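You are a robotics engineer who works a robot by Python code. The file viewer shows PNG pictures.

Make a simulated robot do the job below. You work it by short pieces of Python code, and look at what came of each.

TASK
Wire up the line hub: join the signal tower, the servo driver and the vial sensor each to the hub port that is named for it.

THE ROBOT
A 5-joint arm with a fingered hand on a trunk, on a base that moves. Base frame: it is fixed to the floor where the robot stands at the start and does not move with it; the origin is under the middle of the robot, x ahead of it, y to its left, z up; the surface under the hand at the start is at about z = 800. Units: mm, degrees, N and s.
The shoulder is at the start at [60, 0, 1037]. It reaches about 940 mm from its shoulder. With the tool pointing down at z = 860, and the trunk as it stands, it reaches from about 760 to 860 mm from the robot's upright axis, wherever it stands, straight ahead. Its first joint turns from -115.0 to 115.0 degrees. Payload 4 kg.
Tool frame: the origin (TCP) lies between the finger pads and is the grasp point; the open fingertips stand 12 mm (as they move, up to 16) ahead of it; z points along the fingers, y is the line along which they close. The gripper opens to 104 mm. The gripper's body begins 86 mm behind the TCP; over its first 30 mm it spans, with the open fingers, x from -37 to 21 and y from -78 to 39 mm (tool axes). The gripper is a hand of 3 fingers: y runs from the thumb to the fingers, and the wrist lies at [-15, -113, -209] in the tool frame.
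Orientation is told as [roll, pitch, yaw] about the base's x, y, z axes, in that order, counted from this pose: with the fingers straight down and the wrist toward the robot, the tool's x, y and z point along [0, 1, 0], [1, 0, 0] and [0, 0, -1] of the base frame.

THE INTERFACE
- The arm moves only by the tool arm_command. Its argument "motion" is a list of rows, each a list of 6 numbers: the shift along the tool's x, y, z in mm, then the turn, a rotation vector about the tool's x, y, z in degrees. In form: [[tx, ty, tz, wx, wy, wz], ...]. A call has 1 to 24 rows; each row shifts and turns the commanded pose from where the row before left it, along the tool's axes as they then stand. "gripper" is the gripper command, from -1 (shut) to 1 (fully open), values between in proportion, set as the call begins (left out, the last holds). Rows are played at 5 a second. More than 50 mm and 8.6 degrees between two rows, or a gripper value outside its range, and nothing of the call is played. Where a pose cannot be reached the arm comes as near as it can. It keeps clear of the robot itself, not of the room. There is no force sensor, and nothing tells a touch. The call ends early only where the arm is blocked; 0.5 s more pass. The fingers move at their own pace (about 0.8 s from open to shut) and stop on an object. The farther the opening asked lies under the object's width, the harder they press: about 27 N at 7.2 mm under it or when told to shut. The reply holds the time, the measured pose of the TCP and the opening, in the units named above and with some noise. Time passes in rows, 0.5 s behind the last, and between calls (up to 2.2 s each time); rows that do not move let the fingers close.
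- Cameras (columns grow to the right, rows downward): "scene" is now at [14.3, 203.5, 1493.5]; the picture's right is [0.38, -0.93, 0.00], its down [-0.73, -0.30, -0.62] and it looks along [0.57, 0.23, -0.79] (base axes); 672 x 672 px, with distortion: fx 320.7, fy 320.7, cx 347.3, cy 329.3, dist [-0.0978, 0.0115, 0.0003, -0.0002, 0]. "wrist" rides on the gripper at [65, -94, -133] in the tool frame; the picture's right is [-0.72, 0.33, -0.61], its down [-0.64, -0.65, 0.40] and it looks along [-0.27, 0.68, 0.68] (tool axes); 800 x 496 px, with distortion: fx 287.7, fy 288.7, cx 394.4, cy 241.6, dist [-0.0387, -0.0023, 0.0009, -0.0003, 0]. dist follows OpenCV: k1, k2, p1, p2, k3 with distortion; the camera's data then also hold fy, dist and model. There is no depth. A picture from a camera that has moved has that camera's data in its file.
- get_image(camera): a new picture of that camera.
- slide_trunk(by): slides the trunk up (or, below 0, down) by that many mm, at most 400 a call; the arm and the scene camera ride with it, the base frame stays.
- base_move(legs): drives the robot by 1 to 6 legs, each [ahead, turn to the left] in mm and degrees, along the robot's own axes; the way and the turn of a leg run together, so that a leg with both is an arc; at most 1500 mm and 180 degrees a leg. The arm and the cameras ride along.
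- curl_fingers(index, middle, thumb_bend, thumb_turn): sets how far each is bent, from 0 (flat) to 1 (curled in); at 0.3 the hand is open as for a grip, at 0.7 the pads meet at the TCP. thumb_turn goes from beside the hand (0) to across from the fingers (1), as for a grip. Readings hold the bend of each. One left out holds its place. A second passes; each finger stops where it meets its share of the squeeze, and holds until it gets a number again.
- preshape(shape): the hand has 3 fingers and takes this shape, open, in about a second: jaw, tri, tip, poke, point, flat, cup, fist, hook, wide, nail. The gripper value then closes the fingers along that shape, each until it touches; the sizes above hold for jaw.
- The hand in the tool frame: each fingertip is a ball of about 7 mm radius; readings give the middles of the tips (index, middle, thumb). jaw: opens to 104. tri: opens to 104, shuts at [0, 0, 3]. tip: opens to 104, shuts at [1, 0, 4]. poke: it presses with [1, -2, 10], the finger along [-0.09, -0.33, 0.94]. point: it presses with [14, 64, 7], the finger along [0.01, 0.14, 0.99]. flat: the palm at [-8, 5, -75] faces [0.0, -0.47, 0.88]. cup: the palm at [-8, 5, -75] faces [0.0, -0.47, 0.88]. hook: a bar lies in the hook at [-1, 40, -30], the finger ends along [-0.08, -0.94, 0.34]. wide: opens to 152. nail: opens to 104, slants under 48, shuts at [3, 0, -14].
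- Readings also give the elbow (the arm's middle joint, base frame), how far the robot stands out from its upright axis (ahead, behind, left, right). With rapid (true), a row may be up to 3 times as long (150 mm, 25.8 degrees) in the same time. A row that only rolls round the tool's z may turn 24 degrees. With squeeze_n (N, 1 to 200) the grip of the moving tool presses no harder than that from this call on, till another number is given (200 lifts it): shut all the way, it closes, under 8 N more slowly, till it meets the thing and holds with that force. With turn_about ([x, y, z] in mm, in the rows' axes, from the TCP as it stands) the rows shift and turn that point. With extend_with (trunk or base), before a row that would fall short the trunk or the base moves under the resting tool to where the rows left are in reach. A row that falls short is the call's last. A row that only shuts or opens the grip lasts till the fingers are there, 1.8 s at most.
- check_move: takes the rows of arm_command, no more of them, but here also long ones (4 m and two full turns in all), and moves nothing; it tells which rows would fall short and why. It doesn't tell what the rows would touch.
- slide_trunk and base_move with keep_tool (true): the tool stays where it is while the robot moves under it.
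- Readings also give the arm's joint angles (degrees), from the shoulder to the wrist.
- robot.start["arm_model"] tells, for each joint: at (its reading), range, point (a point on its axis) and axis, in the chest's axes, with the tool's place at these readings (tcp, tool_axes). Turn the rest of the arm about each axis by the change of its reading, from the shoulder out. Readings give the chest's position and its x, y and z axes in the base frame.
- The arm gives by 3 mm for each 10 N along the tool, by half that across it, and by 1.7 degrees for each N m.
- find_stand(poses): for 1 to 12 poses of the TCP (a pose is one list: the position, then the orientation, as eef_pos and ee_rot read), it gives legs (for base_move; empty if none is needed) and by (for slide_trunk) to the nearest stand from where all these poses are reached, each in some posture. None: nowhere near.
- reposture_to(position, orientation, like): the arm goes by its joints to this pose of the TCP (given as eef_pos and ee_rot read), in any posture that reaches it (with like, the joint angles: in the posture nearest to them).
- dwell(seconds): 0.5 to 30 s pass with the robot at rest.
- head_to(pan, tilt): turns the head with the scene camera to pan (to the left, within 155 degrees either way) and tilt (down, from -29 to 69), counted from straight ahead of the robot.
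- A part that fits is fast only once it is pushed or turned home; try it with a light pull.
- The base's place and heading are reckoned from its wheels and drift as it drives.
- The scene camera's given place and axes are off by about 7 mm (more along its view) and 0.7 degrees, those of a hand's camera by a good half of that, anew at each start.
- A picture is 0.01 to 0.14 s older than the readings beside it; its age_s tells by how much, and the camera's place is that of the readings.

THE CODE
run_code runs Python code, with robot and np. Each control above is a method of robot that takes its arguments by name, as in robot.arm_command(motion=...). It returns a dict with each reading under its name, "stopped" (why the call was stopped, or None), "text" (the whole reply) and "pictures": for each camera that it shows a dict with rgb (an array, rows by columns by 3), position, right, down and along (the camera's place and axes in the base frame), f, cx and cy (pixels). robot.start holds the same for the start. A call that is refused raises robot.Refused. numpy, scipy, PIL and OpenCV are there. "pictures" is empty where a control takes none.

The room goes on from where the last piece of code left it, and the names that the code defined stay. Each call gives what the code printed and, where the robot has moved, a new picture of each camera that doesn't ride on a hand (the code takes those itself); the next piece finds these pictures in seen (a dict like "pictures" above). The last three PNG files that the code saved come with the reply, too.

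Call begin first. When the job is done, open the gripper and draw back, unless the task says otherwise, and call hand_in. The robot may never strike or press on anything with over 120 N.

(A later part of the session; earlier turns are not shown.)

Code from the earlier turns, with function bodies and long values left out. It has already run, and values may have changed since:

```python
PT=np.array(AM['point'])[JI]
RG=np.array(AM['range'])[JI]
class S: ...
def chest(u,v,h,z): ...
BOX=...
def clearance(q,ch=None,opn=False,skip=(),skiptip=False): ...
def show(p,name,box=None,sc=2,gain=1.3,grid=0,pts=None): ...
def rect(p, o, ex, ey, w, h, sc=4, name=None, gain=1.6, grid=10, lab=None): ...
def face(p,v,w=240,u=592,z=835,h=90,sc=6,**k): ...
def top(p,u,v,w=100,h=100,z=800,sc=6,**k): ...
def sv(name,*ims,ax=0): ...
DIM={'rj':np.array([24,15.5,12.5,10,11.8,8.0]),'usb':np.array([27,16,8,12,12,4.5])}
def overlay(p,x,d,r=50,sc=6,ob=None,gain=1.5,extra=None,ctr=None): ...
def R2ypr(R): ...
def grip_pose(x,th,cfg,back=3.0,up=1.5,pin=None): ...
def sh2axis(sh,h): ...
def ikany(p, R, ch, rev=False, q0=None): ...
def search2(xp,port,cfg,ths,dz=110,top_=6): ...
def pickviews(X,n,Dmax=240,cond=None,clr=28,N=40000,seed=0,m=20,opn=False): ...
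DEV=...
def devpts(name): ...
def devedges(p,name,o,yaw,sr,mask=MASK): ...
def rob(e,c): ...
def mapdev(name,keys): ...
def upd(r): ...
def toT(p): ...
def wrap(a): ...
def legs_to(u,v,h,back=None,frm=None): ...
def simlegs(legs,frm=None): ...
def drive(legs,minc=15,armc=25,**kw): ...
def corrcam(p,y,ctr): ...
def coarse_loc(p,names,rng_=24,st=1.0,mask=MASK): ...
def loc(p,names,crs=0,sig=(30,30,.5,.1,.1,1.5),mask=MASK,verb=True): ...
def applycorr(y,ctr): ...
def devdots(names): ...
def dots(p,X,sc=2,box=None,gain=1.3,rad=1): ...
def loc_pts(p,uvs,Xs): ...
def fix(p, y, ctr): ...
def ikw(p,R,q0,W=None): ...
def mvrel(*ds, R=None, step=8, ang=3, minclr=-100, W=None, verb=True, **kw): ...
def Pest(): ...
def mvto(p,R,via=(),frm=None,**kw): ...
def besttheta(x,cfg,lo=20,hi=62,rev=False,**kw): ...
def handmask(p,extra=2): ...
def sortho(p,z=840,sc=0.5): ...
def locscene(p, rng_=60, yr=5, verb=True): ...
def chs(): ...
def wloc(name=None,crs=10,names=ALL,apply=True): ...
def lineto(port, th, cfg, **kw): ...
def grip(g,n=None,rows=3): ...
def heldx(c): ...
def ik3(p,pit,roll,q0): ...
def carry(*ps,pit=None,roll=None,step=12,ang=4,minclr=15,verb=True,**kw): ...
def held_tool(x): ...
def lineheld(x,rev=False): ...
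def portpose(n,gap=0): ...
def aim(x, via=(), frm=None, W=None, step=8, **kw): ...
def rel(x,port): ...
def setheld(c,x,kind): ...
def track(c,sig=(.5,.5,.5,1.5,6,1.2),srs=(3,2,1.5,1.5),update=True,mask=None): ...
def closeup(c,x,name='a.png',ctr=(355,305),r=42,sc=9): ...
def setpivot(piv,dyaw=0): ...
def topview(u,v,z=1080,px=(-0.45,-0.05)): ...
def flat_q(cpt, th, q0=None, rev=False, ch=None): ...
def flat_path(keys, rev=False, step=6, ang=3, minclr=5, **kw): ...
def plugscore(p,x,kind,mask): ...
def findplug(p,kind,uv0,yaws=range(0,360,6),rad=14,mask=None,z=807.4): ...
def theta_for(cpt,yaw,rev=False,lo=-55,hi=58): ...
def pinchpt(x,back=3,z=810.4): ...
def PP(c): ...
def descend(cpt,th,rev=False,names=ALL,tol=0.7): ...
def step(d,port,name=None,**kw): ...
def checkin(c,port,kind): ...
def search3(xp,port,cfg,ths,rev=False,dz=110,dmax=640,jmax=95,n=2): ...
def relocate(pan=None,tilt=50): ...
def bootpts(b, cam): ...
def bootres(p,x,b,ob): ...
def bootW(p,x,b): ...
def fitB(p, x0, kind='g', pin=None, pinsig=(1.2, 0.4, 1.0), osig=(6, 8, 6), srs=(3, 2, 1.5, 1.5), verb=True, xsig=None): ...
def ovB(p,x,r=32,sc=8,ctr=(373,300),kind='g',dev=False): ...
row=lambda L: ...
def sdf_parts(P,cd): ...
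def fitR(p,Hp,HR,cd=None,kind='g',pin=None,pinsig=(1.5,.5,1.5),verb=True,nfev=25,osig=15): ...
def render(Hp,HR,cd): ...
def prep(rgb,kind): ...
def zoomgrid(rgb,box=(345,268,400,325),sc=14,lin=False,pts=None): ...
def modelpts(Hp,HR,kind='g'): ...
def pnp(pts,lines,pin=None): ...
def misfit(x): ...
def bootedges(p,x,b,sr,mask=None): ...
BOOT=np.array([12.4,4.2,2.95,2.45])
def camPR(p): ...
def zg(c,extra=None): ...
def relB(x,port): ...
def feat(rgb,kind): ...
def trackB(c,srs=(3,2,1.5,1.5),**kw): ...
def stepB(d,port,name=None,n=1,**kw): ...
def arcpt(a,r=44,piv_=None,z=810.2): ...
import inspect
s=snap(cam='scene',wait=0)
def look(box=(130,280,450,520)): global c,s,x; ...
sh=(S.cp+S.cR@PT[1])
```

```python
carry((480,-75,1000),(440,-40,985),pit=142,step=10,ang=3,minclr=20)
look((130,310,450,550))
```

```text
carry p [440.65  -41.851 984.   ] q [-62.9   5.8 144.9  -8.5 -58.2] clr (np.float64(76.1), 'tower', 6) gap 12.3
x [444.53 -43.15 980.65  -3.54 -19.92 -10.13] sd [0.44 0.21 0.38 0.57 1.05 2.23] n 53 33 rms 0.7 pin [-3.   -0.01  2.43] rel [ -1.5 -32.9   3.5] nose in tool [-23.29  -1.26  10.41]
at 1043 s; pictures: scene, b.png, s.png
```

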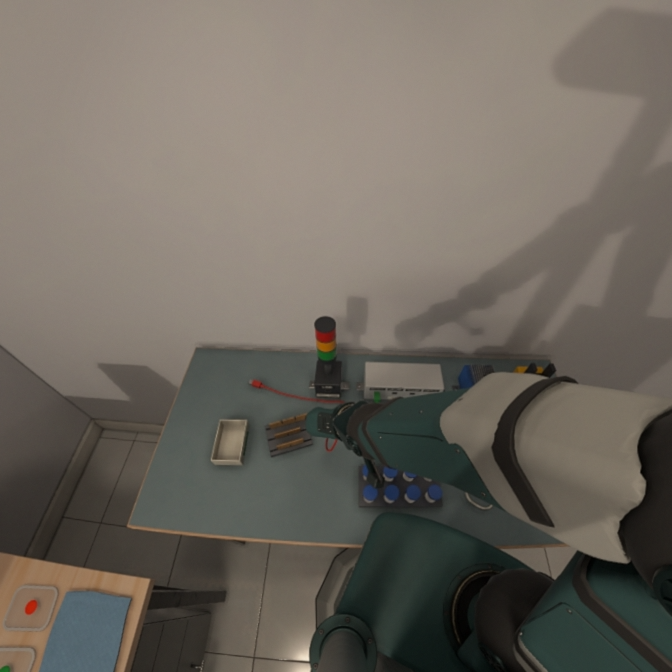

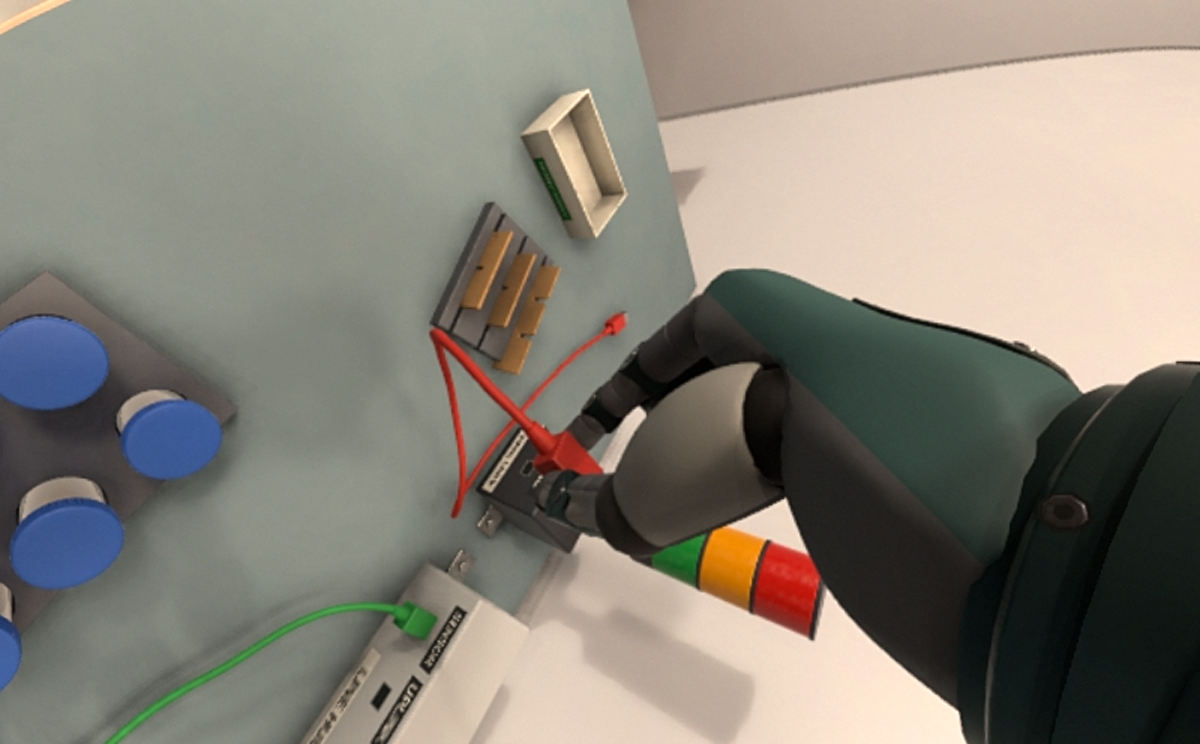

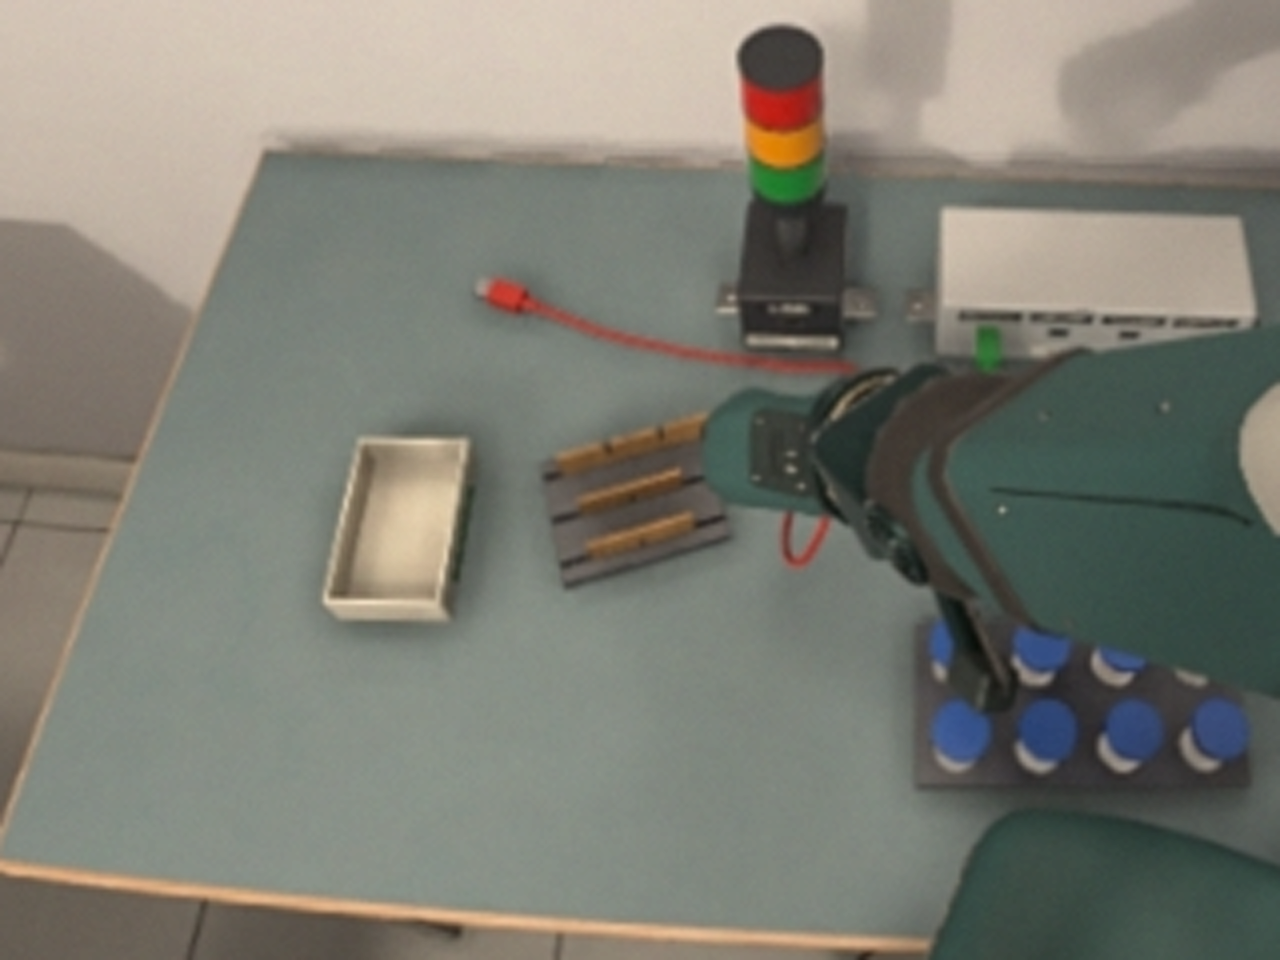

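```python
carry((405,-20,1030),pit=145,step=10,ang=3,minclr=20)
look((130,310,450,550))
```

```text
carry p [ 404.385  -20.315 1030.7  ] q [-68.7  -3.8 143.5   5.1 -58.3] clr (np.float64(163.3), 'tower', 6) gap 12.3
x [ 409.09  -22.31 1026.97    3.01  -21.11  -17.12] sd [0.39 0.23 0.38 0.54 1.09 1.55] n 51 33 rms 0.61 pin [-3.29 -0.09  2.23] rel [ -2.5 -35.9  -0.9] nose in tool [-23.96  -1.75   8.98]
at 1045 s; pictures: scene, b.png, s.png
```

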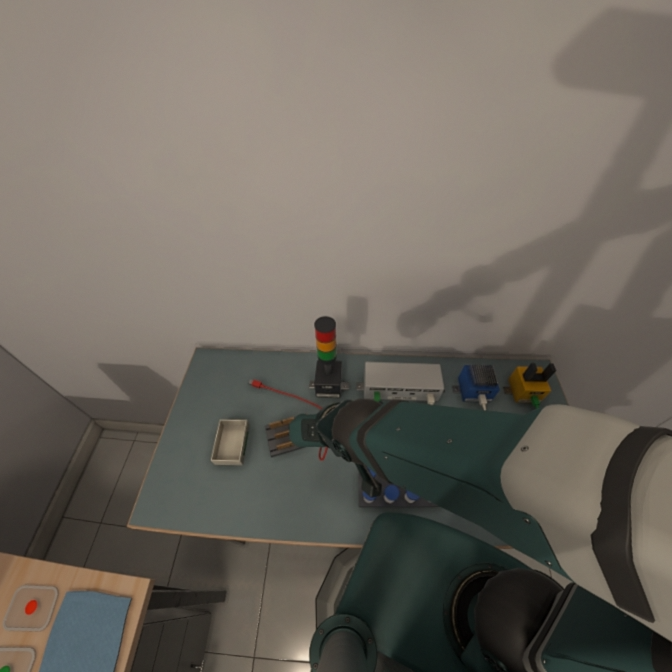

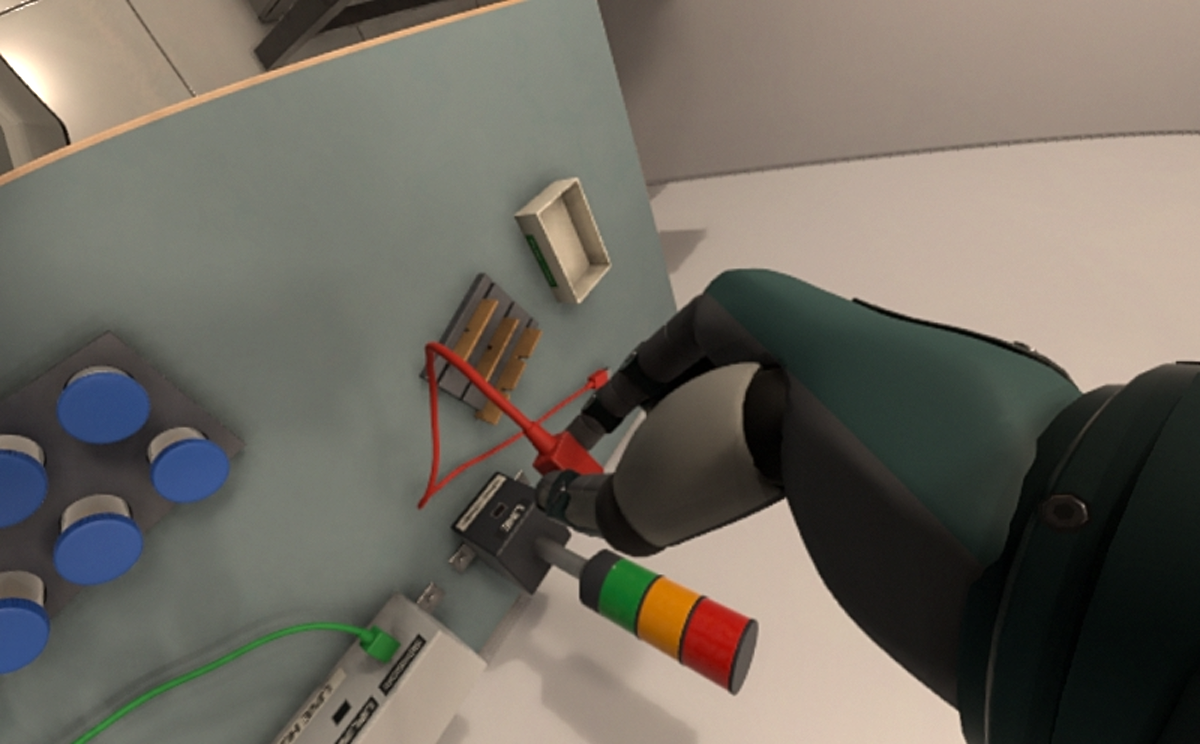

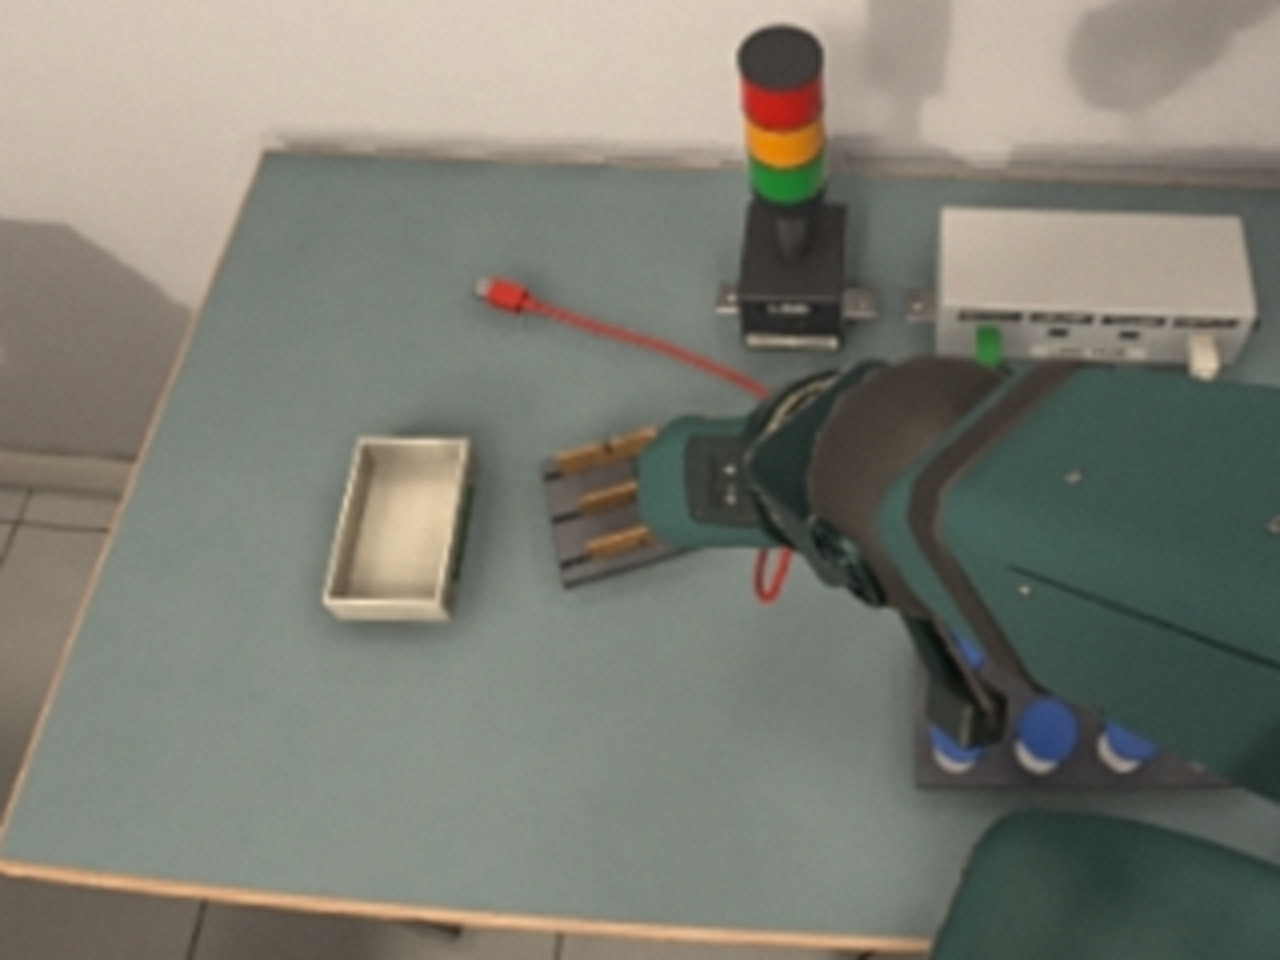

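```python
carry((430,-35,960),(470,-60,905),pit=138,step=10,ang=3,minclr=20)
look((130,310,450,550))
```

```text
carry p [471.835 -59.559 905.4  ] q [-58.1  24.  144.7 -30.8 -58.5] clr (np.float64(80.3), 'vials', 2) gap 12.3
x [474.17 -61.7  900.88  -5.51 -17.72 -11.05] sd [0.5  0.21 0.36 0.68 1.2  1.7 ] n 55 34 rms 0.69 pin [-1.84 -0.11  2.06] rel [  3.4 -28.1  -1.5] nose in tool [-21.54   0.53  11.66]
at 1049 s; pictures: scene, b.png, s.png
```

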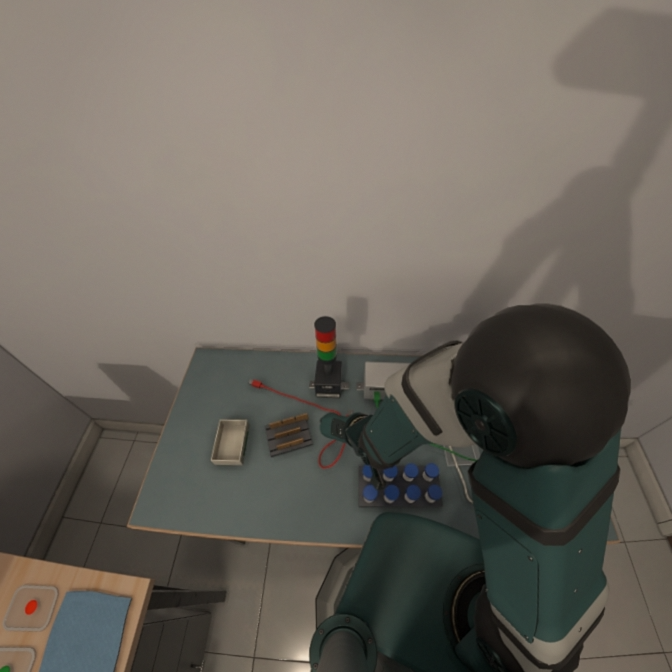

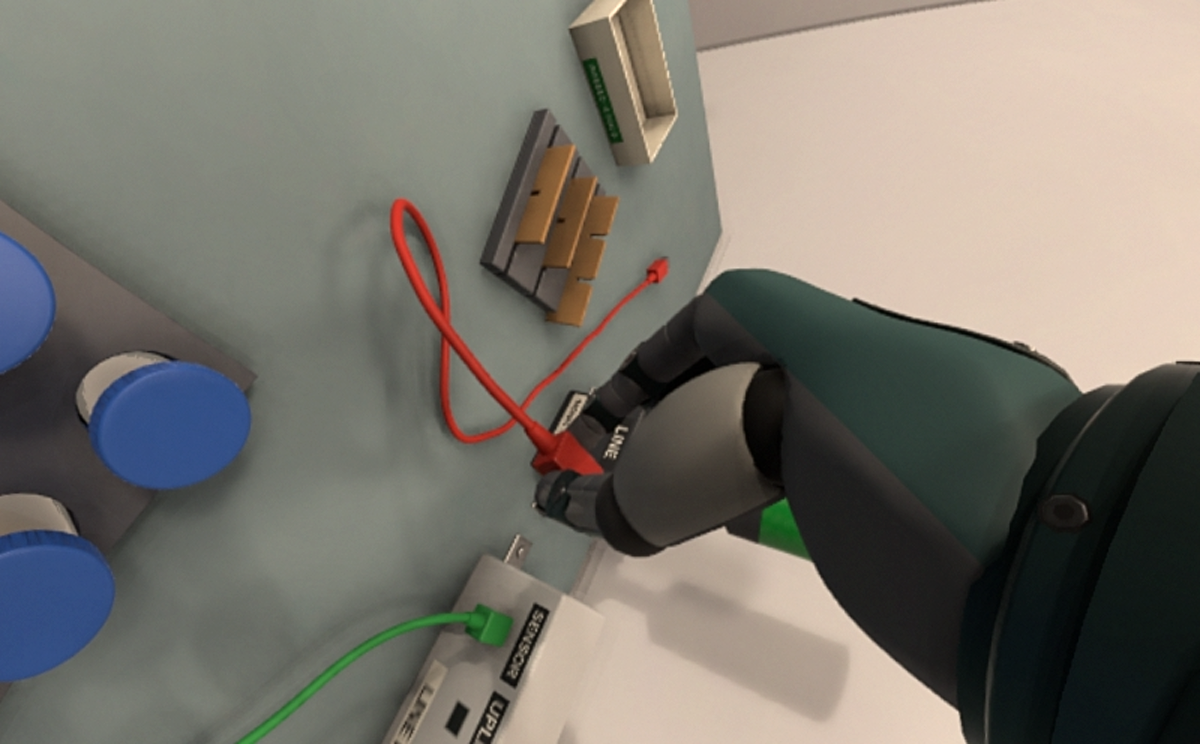

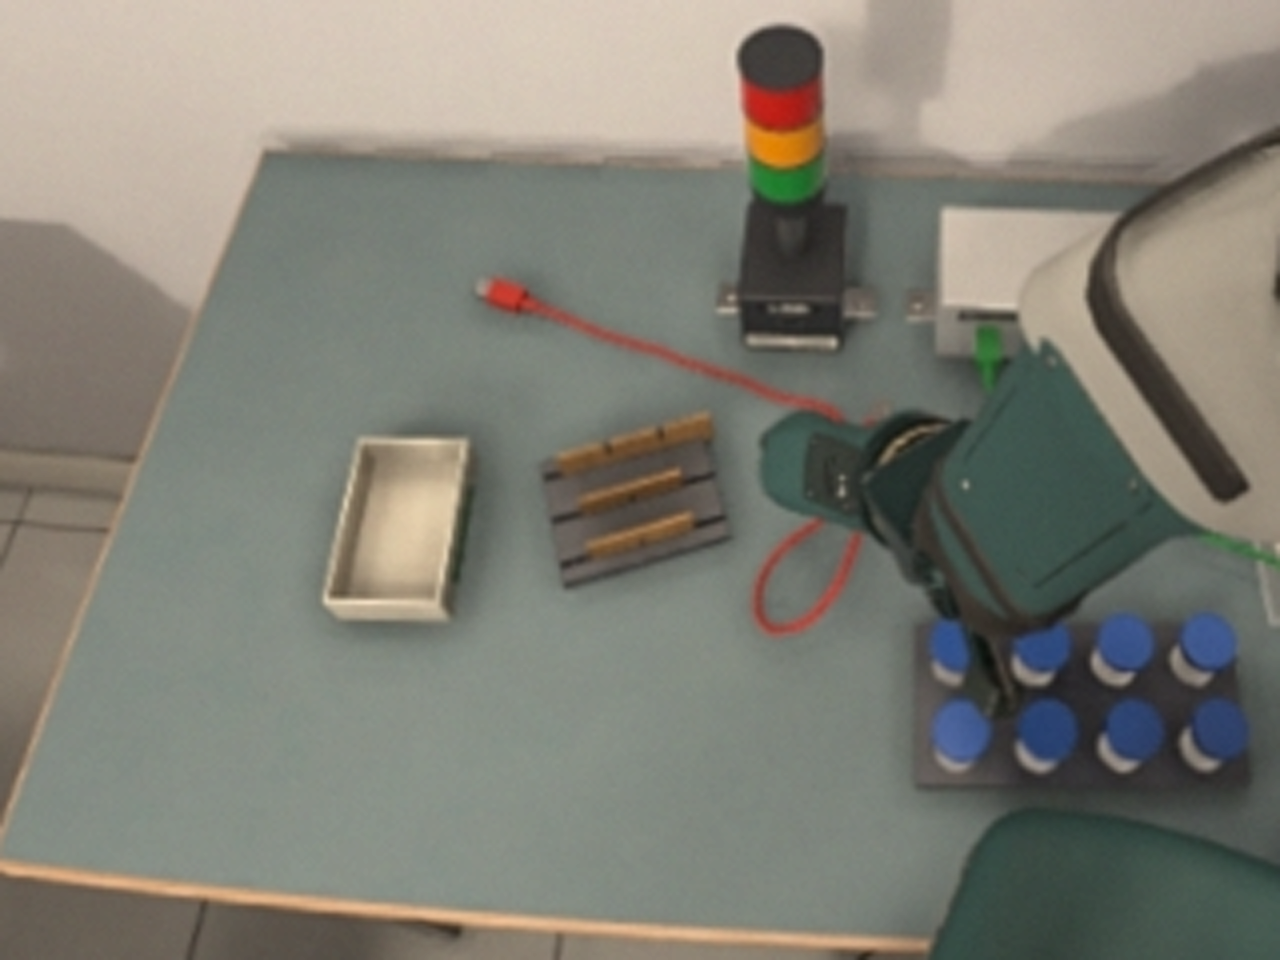

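```python
carry((470,-60,915),step=10,ang=3,minclr=20)
drive([[85,0]],minc=15,armc=25)
c=wloc(crs=6)
print(lineto('tower',45,'B'))
print(DEV['hub'].keys(),DEV['hub']['o'],DEV['hub']['yaw'],DEV['hub']['R'][:2] )
flat_path([((590,-115,915),-45),((615,-120,900),-45)],step=8,ang=3,minclr=10)
look((130,310,450,550))
```

```text
carry p [469.234 -59.745 915.6  ] q [-58.2  21.6 145.3 -28.9 -58.4] clr (np.float64(84.8), 'vials', 2) gap 12.3
legs [[85.0, 0.0]] base clr 61 arm clr (np.float64(53.2), 'hub', 0)
stopped None base [ 139.319 -284.371  -23.728] want [ 140.713 -284.555  -23.664]
loc [ 2.614 -2.117 -0.292  0.029 -0.002  0.081] sd [0.19 0.14 0.13 0.05 0.08 0.06] n [166, 0, 0, 63] rms 0.31
base now [ 141.791 -285.5    -23.621]
(np.float64(43.97974740061622), np.float64(289.35995223838876), array([ 182.086, -303.123]), np.float64(28.15110491418551))
dict_keys(['o', 'yaw', 'R']) [ 590.062 -205.789  840.247] 0.36 [(24, 0, np.float64(13.077357698345704), 9.1, 1, (0.3333333333333333, 0.3333333333333333, 0.3333333333333333)), (-24, 0, np.float64(13.10139311208449), 9.1, 1, (0.3333333333333333, 0.3333333333333333, 0.3333333333333333))]
Traceback (most recent call last):
  File "code194", line 6, in <module>
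    flat_path([((590,-115,915),-45),((615,-120,900),-45)],step=8,ang=3,minclr=10)
    ~~~~~~~~~^^^^^^^^^^^^^^^^^^^^^^^^^^^^^^^^^^^^^^^^^^^^^^^^^^^^^^^^^^^^^^^^^^^^
  File "code59", line 10, in flat_path
    t=k/n; q,yw=flat_q(cur[0]+(cpt-cur[0])*t+off,cur[1]+(th-cur[1])*t,q,rev); poses.append(fk(q)); c=clearance(q,skiptip=True)
                ~~~~~~^^^^^^^^^^^^^^^^^^^^^^^^^^^^^^^^^^^^^^^^^^^^^^^^^^^^^^
  File "code58", line 13, in flat_q
    if np.abs(o.fun).max()>.3: raise Exception('flat_q %s %s'%(o.x,o.fun))
                               ^^^^^^^^^^^^^^^^^^^^^^^^^^^^^^^^^^^^^^^^^^^
Exception: flat_q [-56.629  23.471 147.    -38.459 -49.954] [ 1.61   0.943 -0.332 -2.12   2.486]
at 1052 s; pictures: scene
```

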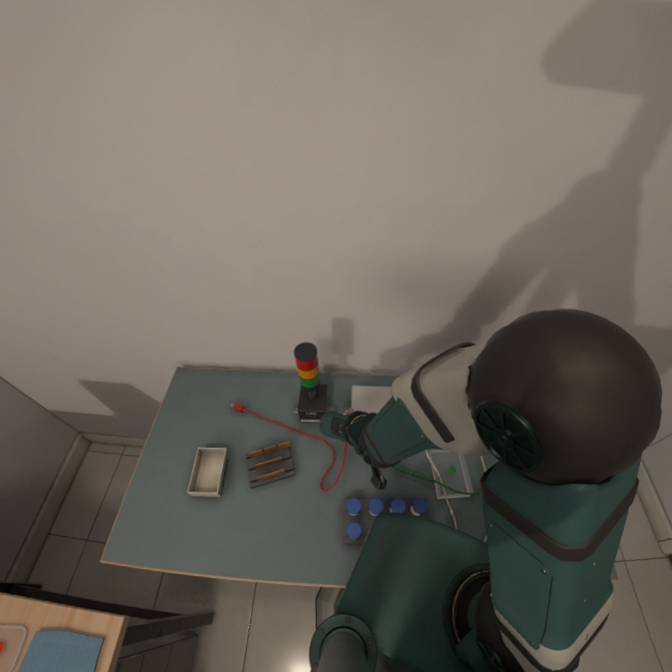

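```python
print(DEV['hub']['R']); print(DEV['tower'])
carry((608,-118,912),pit=124.5,step=8,ang=3,minclr=15)
flat_path([((612,-119,900),-45)],step=8,ang=3,minclr=10)
c=wloc(crs=2)
look((130,330,450,570))
```

```text
[(24, 0, np.float64(13.077357698345704), 9.1, 1, (0.3333333333333333, 0.3333333333333333, 0.3333333333333333)), (-24, 0, np.float64(13.10139311208449), 9.1, 1, (0.3333333333333333, 0.3333333333333333, 0.3333333333333333)), (72, 19, np.float64(41.807350496202524), 11.7, 1, (0.3333333333333333, 0.3333333333333333, 0.3333333333333333)), (24, 19, np.float64(41.76900245133319), 11.7, 1, (0.3333333333333333, 0.3333333333333333, 0.3333333333333333)), (-24, 19, np.float64(41.756465467340945), 11.7, 1, (0.3333333333333333, 0.3333333333333333, 0.3333333333333333)), (-72, 19, np.float64(41.72169588563941), 11.7, 1, (0.3333333333333333, 0.3333333333333333, 0.3333333333333333)), (0, -25.9, np.float64(79.96462996301541), 12, -1, (0.3333333333333333, 0.3333333333333333, 0.3333333333333333))]
{'o': array([588.8,  -0.8, 840.2]), 'yaw': 0.36, 'R': [(0, 0, 11.7, 7.7, 1, (0.3333333333333333, 0.3333333333333333, 0.3333333333333333)), (0, -26.0, 62.7, 13.0, -1, (0.3333333333333333, 0.3333333333333333, 0.3333333333333333))]}
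carry p [ 607.721 -117.529  911.2  ] q [-51.4  30.5 144.  -50.2 -58.5] clr (np.float64(32.4), 'tower', 6) gap 12.4
flat: pinch [ 611.838 -119.686  900.895] yaw 160.9 clr (np.float64(35.1), 'tower', 7) gap 11.7
loc [ 0.454 -0.172 -0.078  0.055  0.014 -0.01 ] sd [0.14 0.06 0.09 0.04 0.08 0.05] n [160, 0, 0, 64] rms 0.32
base now [ 142.157 -285.513  -23.631]
x [ 614.63 -121.02  898.98  -19.04  -31.35   -1.36] sd [0.52 0.17 0.24 0.76 0.84 1.77] n 51 33 rms 0.63 pin [-3.04  0.06  2.46] rel [  0.  -31.5  -1.2] nose in tool [-23.36  -1.21  11.22]
at 1056 s; pictures: scene, b.png, s.png
```

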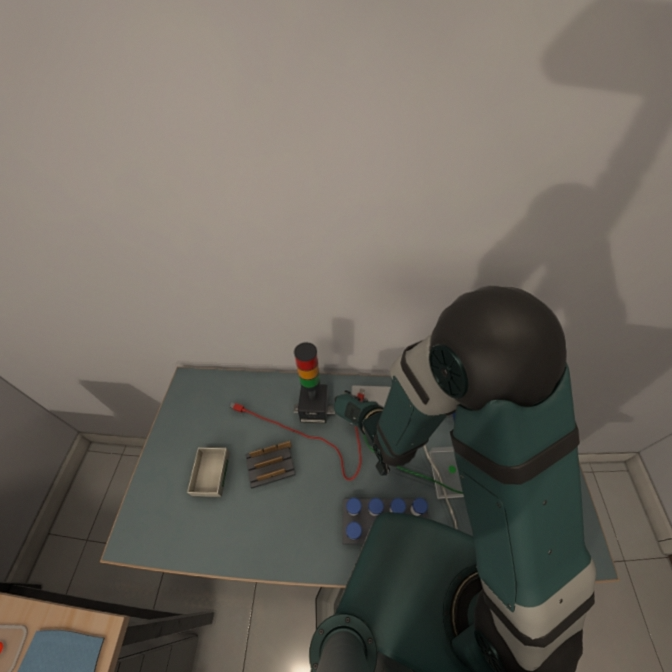

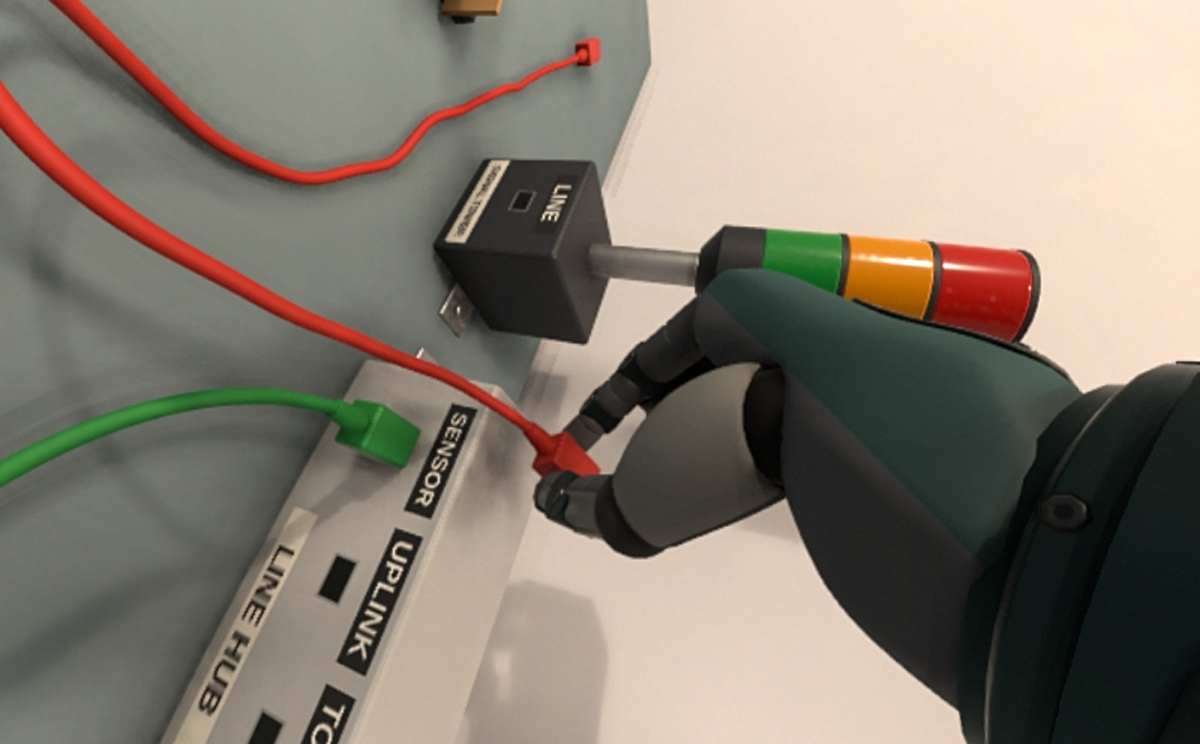

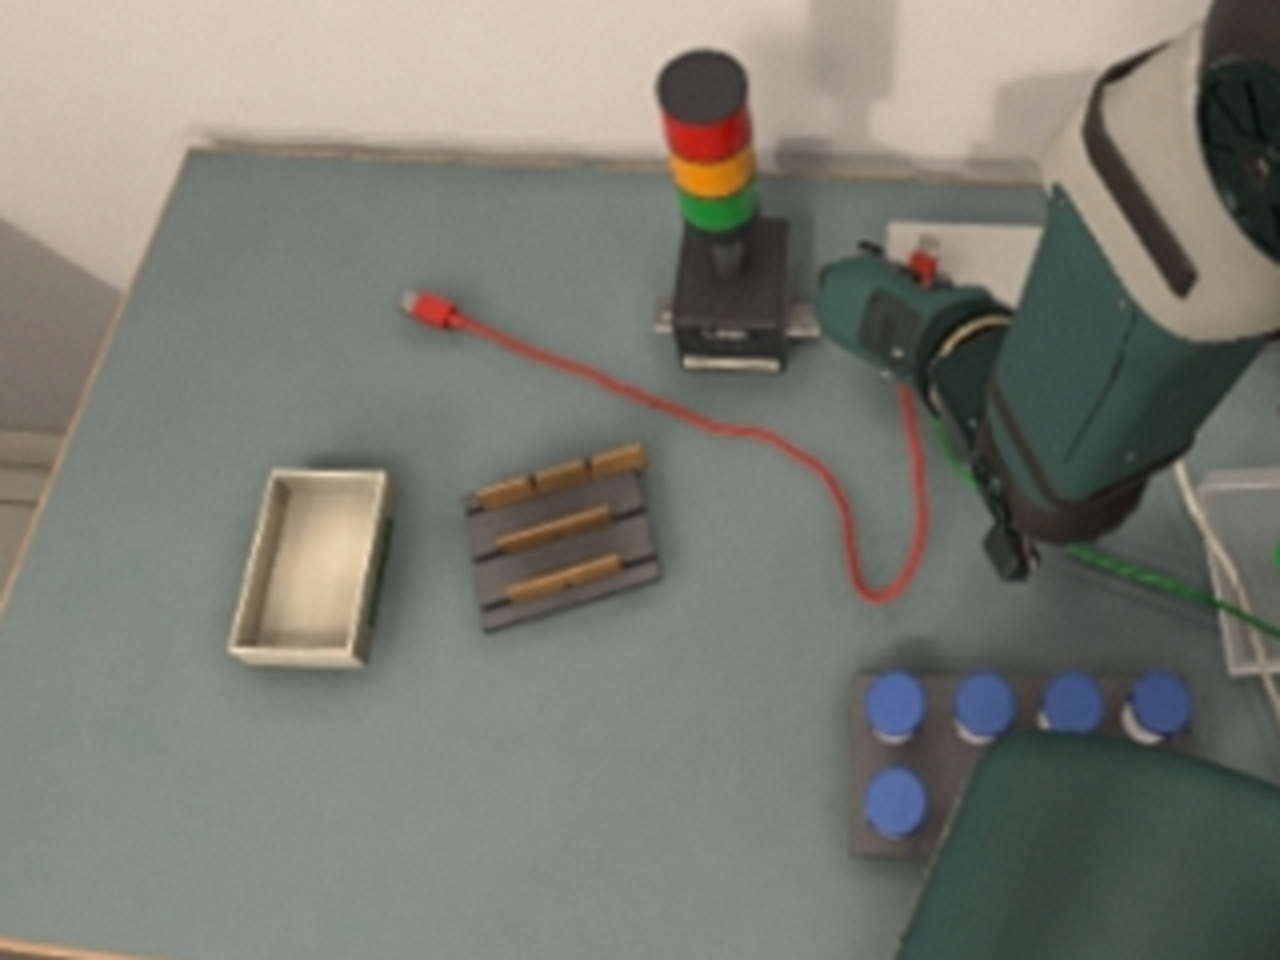

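```python
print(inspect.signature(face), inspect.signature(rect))
sv('t.png',rect(c,[590,-150,850],[0,-1,0],[0,0,1],130,80,10))
```

```text
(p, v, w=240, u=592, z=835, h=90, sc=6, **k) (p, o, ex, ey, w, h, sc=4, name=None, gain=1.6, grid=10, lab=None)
at 1056 s; pictures: t.png
```

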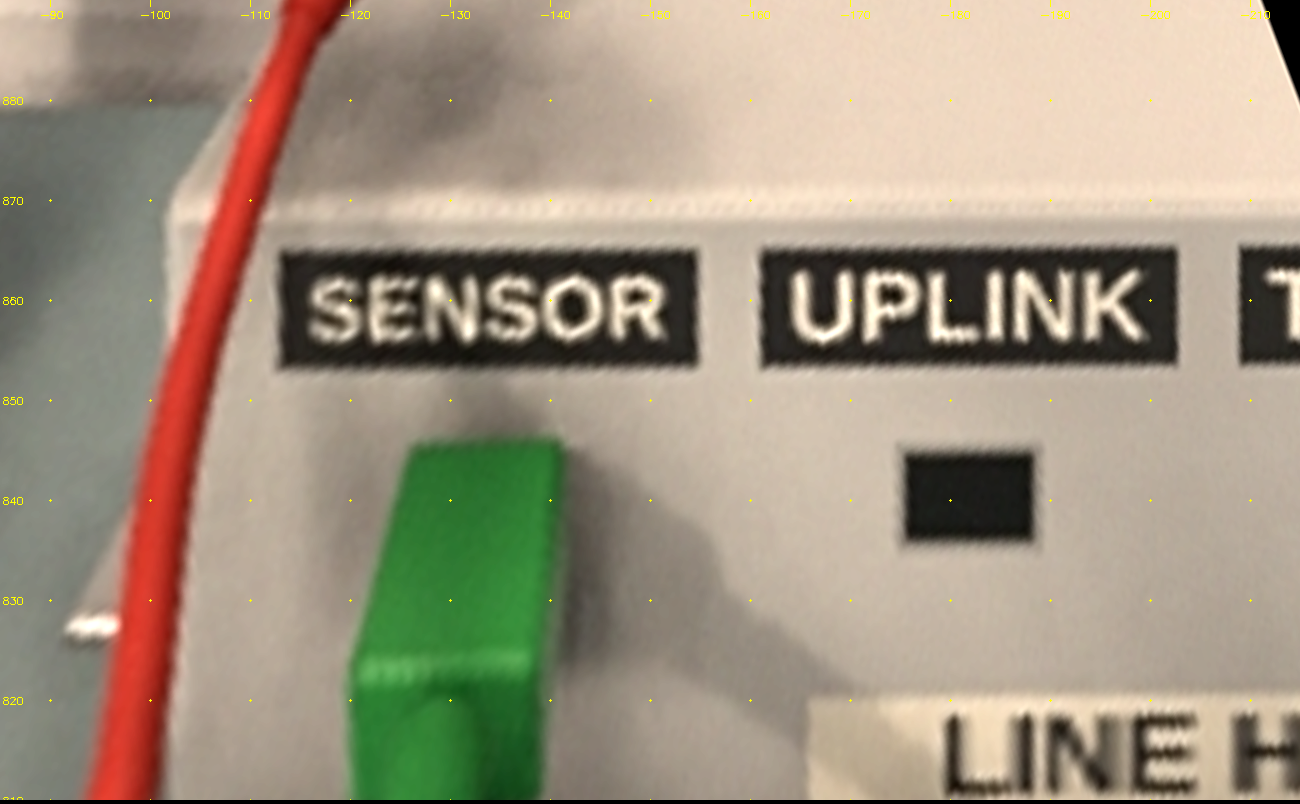

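```python
BOX['hub']=([588,-312,800],[675,-101,871])
ims=[]
for z in (892,887,883):
    mvrel(np.array([617,-123,z])-PP(c),step=1.5,verb=False)
    c=wloc(crs=0); x=trackB(c); print('pinch',PP(c)); ims.append(overlay(c,x,DIM['r'],r=42,sc=6,ctr=(372,305)))
sv('a.png',*ims,ax=1)
```

```text
loc [-0.248  0.348 -0.541  0.1    0.02   0.028] sd [0.13 0.05 0.09 0.04 0.08 0.05] n [159, 0, 0, 64] rms 0.41
base now [ 142.049 -285.474  -23.603]
x [ 619.12 -124.03  890.7   -17.98  -27.95   -1.72] sd [0.54 0.19 0.25 0.84 0.93 1.68] n 49 31 rms 0.67 pin [-2.73  0.    2.04] rel [  1.3 -28.   -1.3] nose in tool [-22.66  -0.17  12.55]
pinch [ 616.766 -122.743  891.762]
loc [-0.138  0.213  0.017  0.104  0.018 -0.006] sd [0.12 0.05 0.08 0.04 0.08 0.05] n [155, 0, 0, 64] rms 0.39
base now [ 141.753 -285.189  -23.609]
x [ 620.12 -123.96  884.81  -15.97  -19.45   -1.11] sd [0.56 0.22 0.27 1.08 1.24 1.5 ] n 46 27 rms 0.63 pin [-2.73  0.04  2.35] rel [  3.5 -19.5  -0.7] nose in tool [-21.06   1.03  16.33]
pinch [ 617.392 -122.964  886.684]
loc [ 0.486 -0.198 -0.649  0.083  0.023 -0.043] sd [0.12 0.04 0.08 0.04 0.08 0.05] n [153, 0, 0, 64] rms 0.39
base now [ 142.116 -285.034  -23.652]
x [ 617.8  -122.82  880.19  -10.12   -7.44   -1.  ] sd [0.61 0.2  0.23 0.75 0.77 1.24] n 46 26 rms 0.66 pin [-1.65  0.01  2.33] rel [ 9.3 -7.5 -0.7] nose in tool [-17.     3.62  19.72]
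pinch [ 616.196 -122.528  882.876]
at 1062 s; pictures: scene, a.png
```

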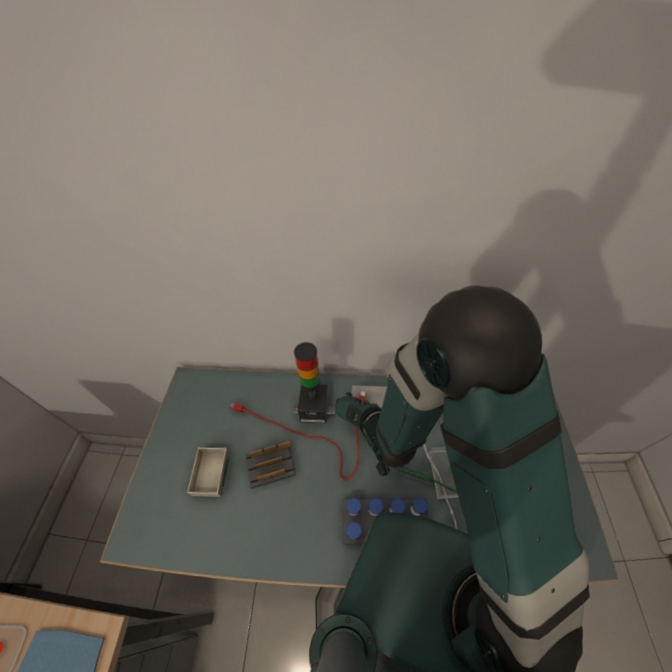

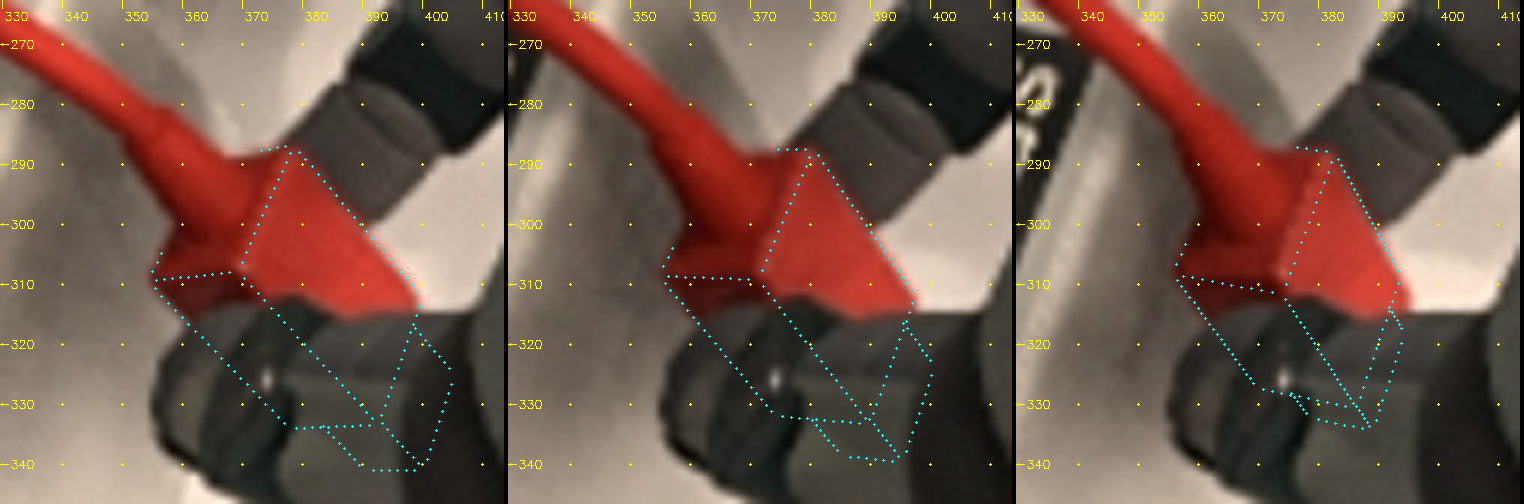

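```python
ims=[]
for z in (880.5,878.5):
    mvrel(np.array([617,-123,z])-PP(c),step=1.0,verb=False)
    c=wloc(crs=0); x=trackB(c); print('pinch',PP(c),c['tips'][[0,2]].tolist()); ims.append(overlay(c,x,DIM['r'],r=42,sc=6,ctr=(372,305)))
ims.append(show(c,None,(330,263,414,347),sc=6,gain=1.7))
sv('a.png',*ims,ax=1)
```

```text
loc [-0.305  0.073 -0.355  0.041 -0.015  0.038] sd [0.12 0.04 0.08 0.04 0.08 0.05] n [153, 0, 0, 64] rms 0.4
base now [ 141.919 -285.274  -23.617]
x [ 618.76 -123.67  879.1   -10.78   -3.81   -2.5 ] sd [0.65 0.24 0.26 1.03 1.   1.11] n 38 26 rms 0.65 pin [-1.79 -0.38  1.54] rel [ 8.8 -3.8 -2.2] nose in tool [-16.2    3.69  20.41]
pinch [ 617.297 -123.706  881.414] [[1.2, 13.2, 4.7], [0.3, -13.9, 3.1]]
loc [ 0.02  -0.236 -0.383  0.083 -0.029  0.017] sd [0.11 0.04 0.08 0.04 0.08 0.05] n [149, 0, 0, 64] rms 0.39
base now [ 141.907 -285.711  -23.597]
x [ 618.56 -123.21  877.02  -14.93    3.25    0.33] sd [0.66 0.26 0.23 1.17 0.68 0.91] n 41 30 rms 0.63 pin [-1.67 -0.34  1.29] rel [4.7 3.3 0.6] nose in tool [-14.24   1.54  21.7 ]
pinch [ 617.926 -122.921  878.906] [[0.7, 11.8, 3.5], [0.3, -14.2, 1.9]]
at 1066 s; pictures: scene, a.png
```

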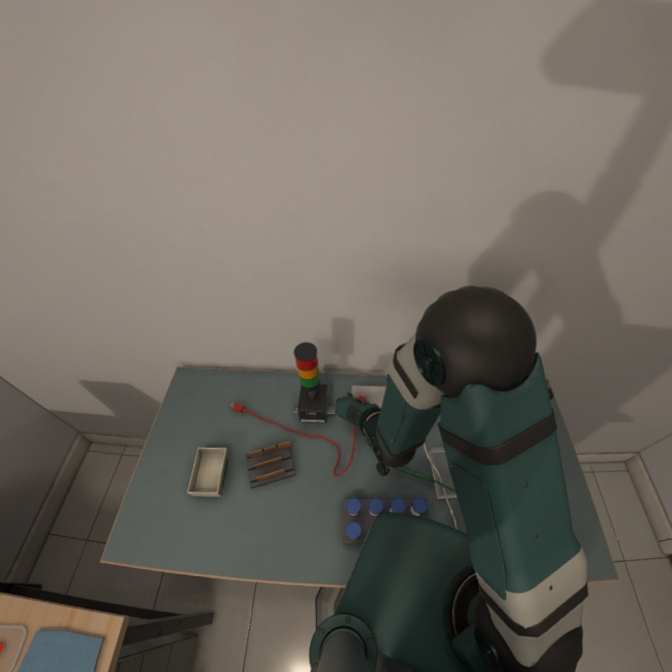

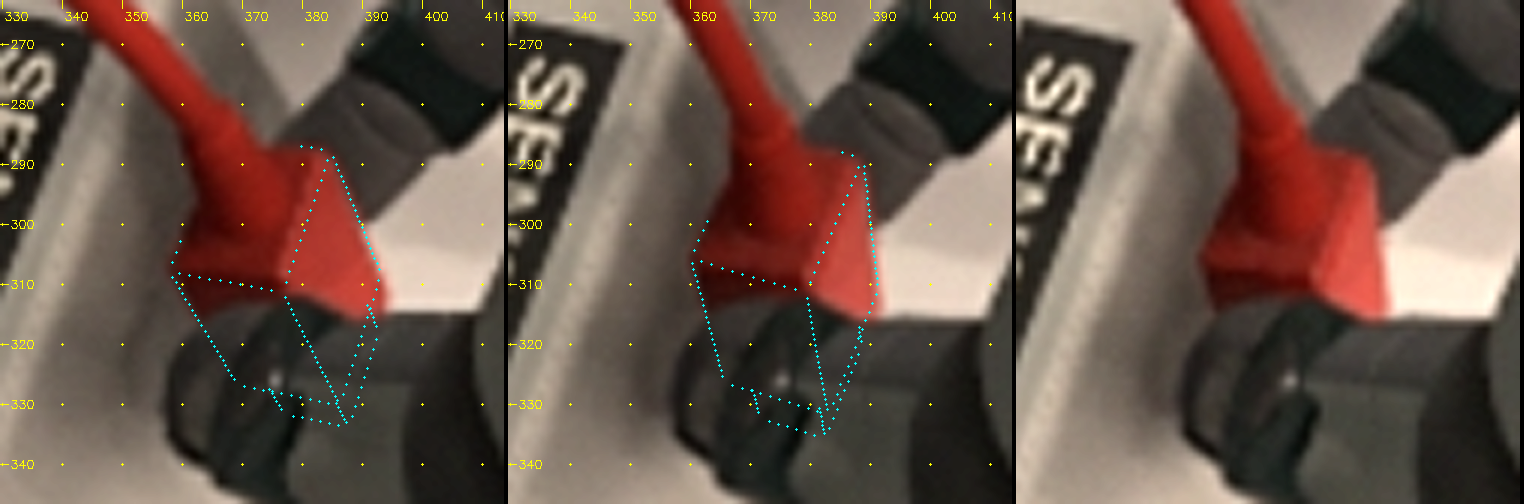

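```python
ims=[]
for dy in (-6,-2,2):
    x0=np.r_[618.8,-123.5,876.4,-19.5+dy,0,0]
    xx=fitB(c,x0,'r',pin=S.pinB,osig=(8,.4,.4),srs=(2,1.5,1.5)); ims.append(overlay(c,xx,DIM['r'],r=26,sc=10,ctr=(374,302)))
sv('a.png',*ims,ax=1)
print(BOOT, DIM['r'])
```

```text
x [ 619.26 -124.04  877.26  -20.78   -0.08   -0.08] sd [0.54 0.22 0.19 0.8  0.36 0.37] n 48 28 rms 0.66 pin [-2.5   0.01  1.14] rel [-1.2 -0.   0.2] nose in tool [-16.04  -1.26  21.38]
x [ 619.24 -124.04  877.29  -20.79   -0.08   -0.07] sd [0.54 0.22 0.19 0.78 0.36 0.37] n 51 29 rms 0.67 pin [-2.48  0.01  1.12] rel [-1.2 -0.   0.2] nose in tool [-16.05  -1.26  21.34]
x [ 619.23 -124.01  877.29  -20.33    0.     -0.05] sd [0.54 0.22 0.19 0.8  0.37 0.37] n 51 28 rms 0.65 pin [-2.45  0.02  1.11] rel [-0.7  0.1  0.2] nose in tool [-16.01  -1.07  21.34]
[12.4   4.2   2.95  2.45] [25.4 15.6 12.  10.8 11.7  7.9]
at 1066 s; pictures: a.png
```

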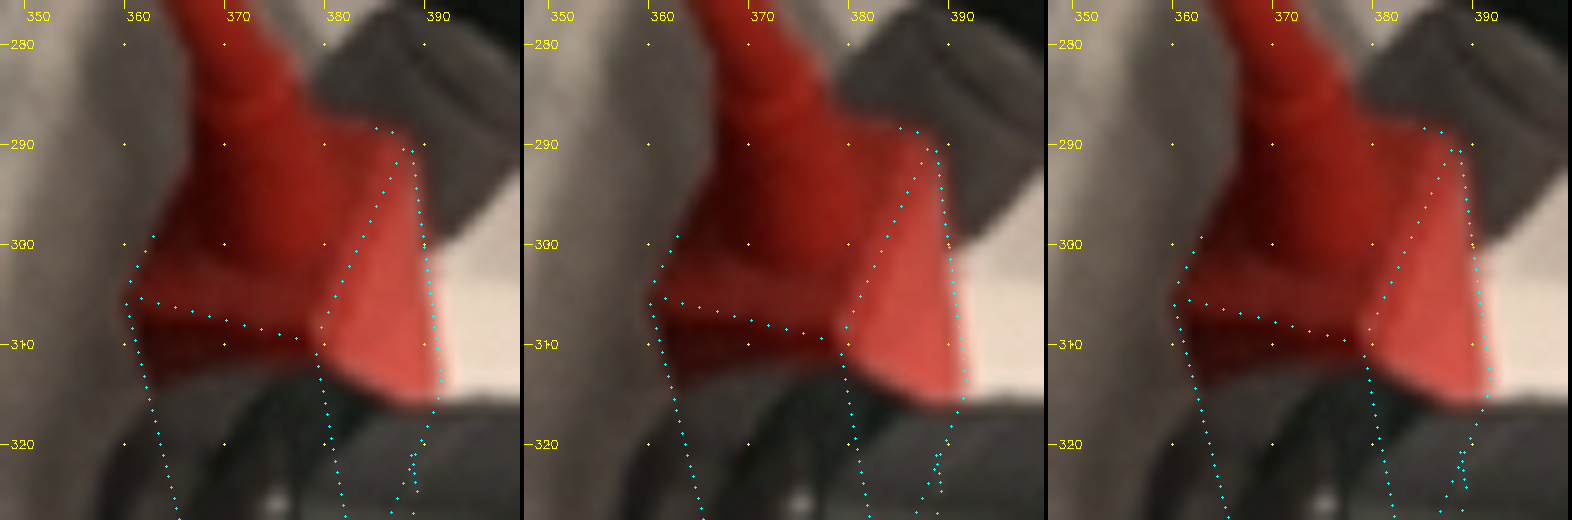

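```python
setheld(c,xx,'r'); S.pinB=np.array([-2.5,0,1.5]); S.prevB=c['rgb']
mvrel([0,0,9],step=2,verb=False)
c=wloc(crs=0); x=trackB(c)
flat_path([((575,-85,888),-45),((510,-10,878),-45)],step=8,ang=3,minclr=5)
c=wloc(crs=2)
look((130,330,450,570))
print(lineto('tower',45,'B'), lineheld(portpose('tower')))
```

```text
held [-0.478 -0.782  5.766] rel to nominal [-0.742  0.073  0.201] pinch in plug [-2.856 -0.45   1.475]
loc [ 0.013  0.519 -1.022  0.102 -0.007  0.024] sd [0.12 0.04 0.08 0.04 0.08 0.05] n [158, 0, 0, 64] rms 0.42
base now [ 142.151 -285.274  -23.581]
x [ 618.19 -124.04  886.17  -19.43   -2.47   -2.23] sd [0.59 0.22 0.22 0.87 0.75 0.93] n 45 28 rms 0.63 pin [-1.72 -0.04  1.46] rel [ 0.1 -2.4 -1.9] nose in tool [-15.95  -0.82  20.35]
flat: pinch [574.862 -84.247 887.941] yaw -179.8 clr (np.float64(24.5), 'tower', 6) gap 10.5
loc [ 0.159  0.047 -0.153  0.071  0.011 -0.092] sd [0.17 0.09 0.09 0.05 0.09 0.08] n [106, 0, 0, 62] rms 0.36
base now [ 141.986 -284.537  -23.665]
x [575.6  -84.38 885.02  -8.81   0.46  -0.82] sd [0.62 0.27 0.22 0.92 0.64 0.96] n 44 30 rms 0.7 pin [-1.57 -0.41  1.31] rel [ 4.2  0.2 -0.8] nose in tool [-14.72   1.37  21.12]
(np.float64(44.494230376630824), np.float64(288.42642617264613), array([ 182.738, -302.396]), np.float64(28.602108381874643)) (np.float64(12.42417998573253), np.float64(301.51622643016), array([ 153.365, -289.524]), np.float64(51.6263457833233))
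at 1071 s; pictures: scene, b.png, s.png
```

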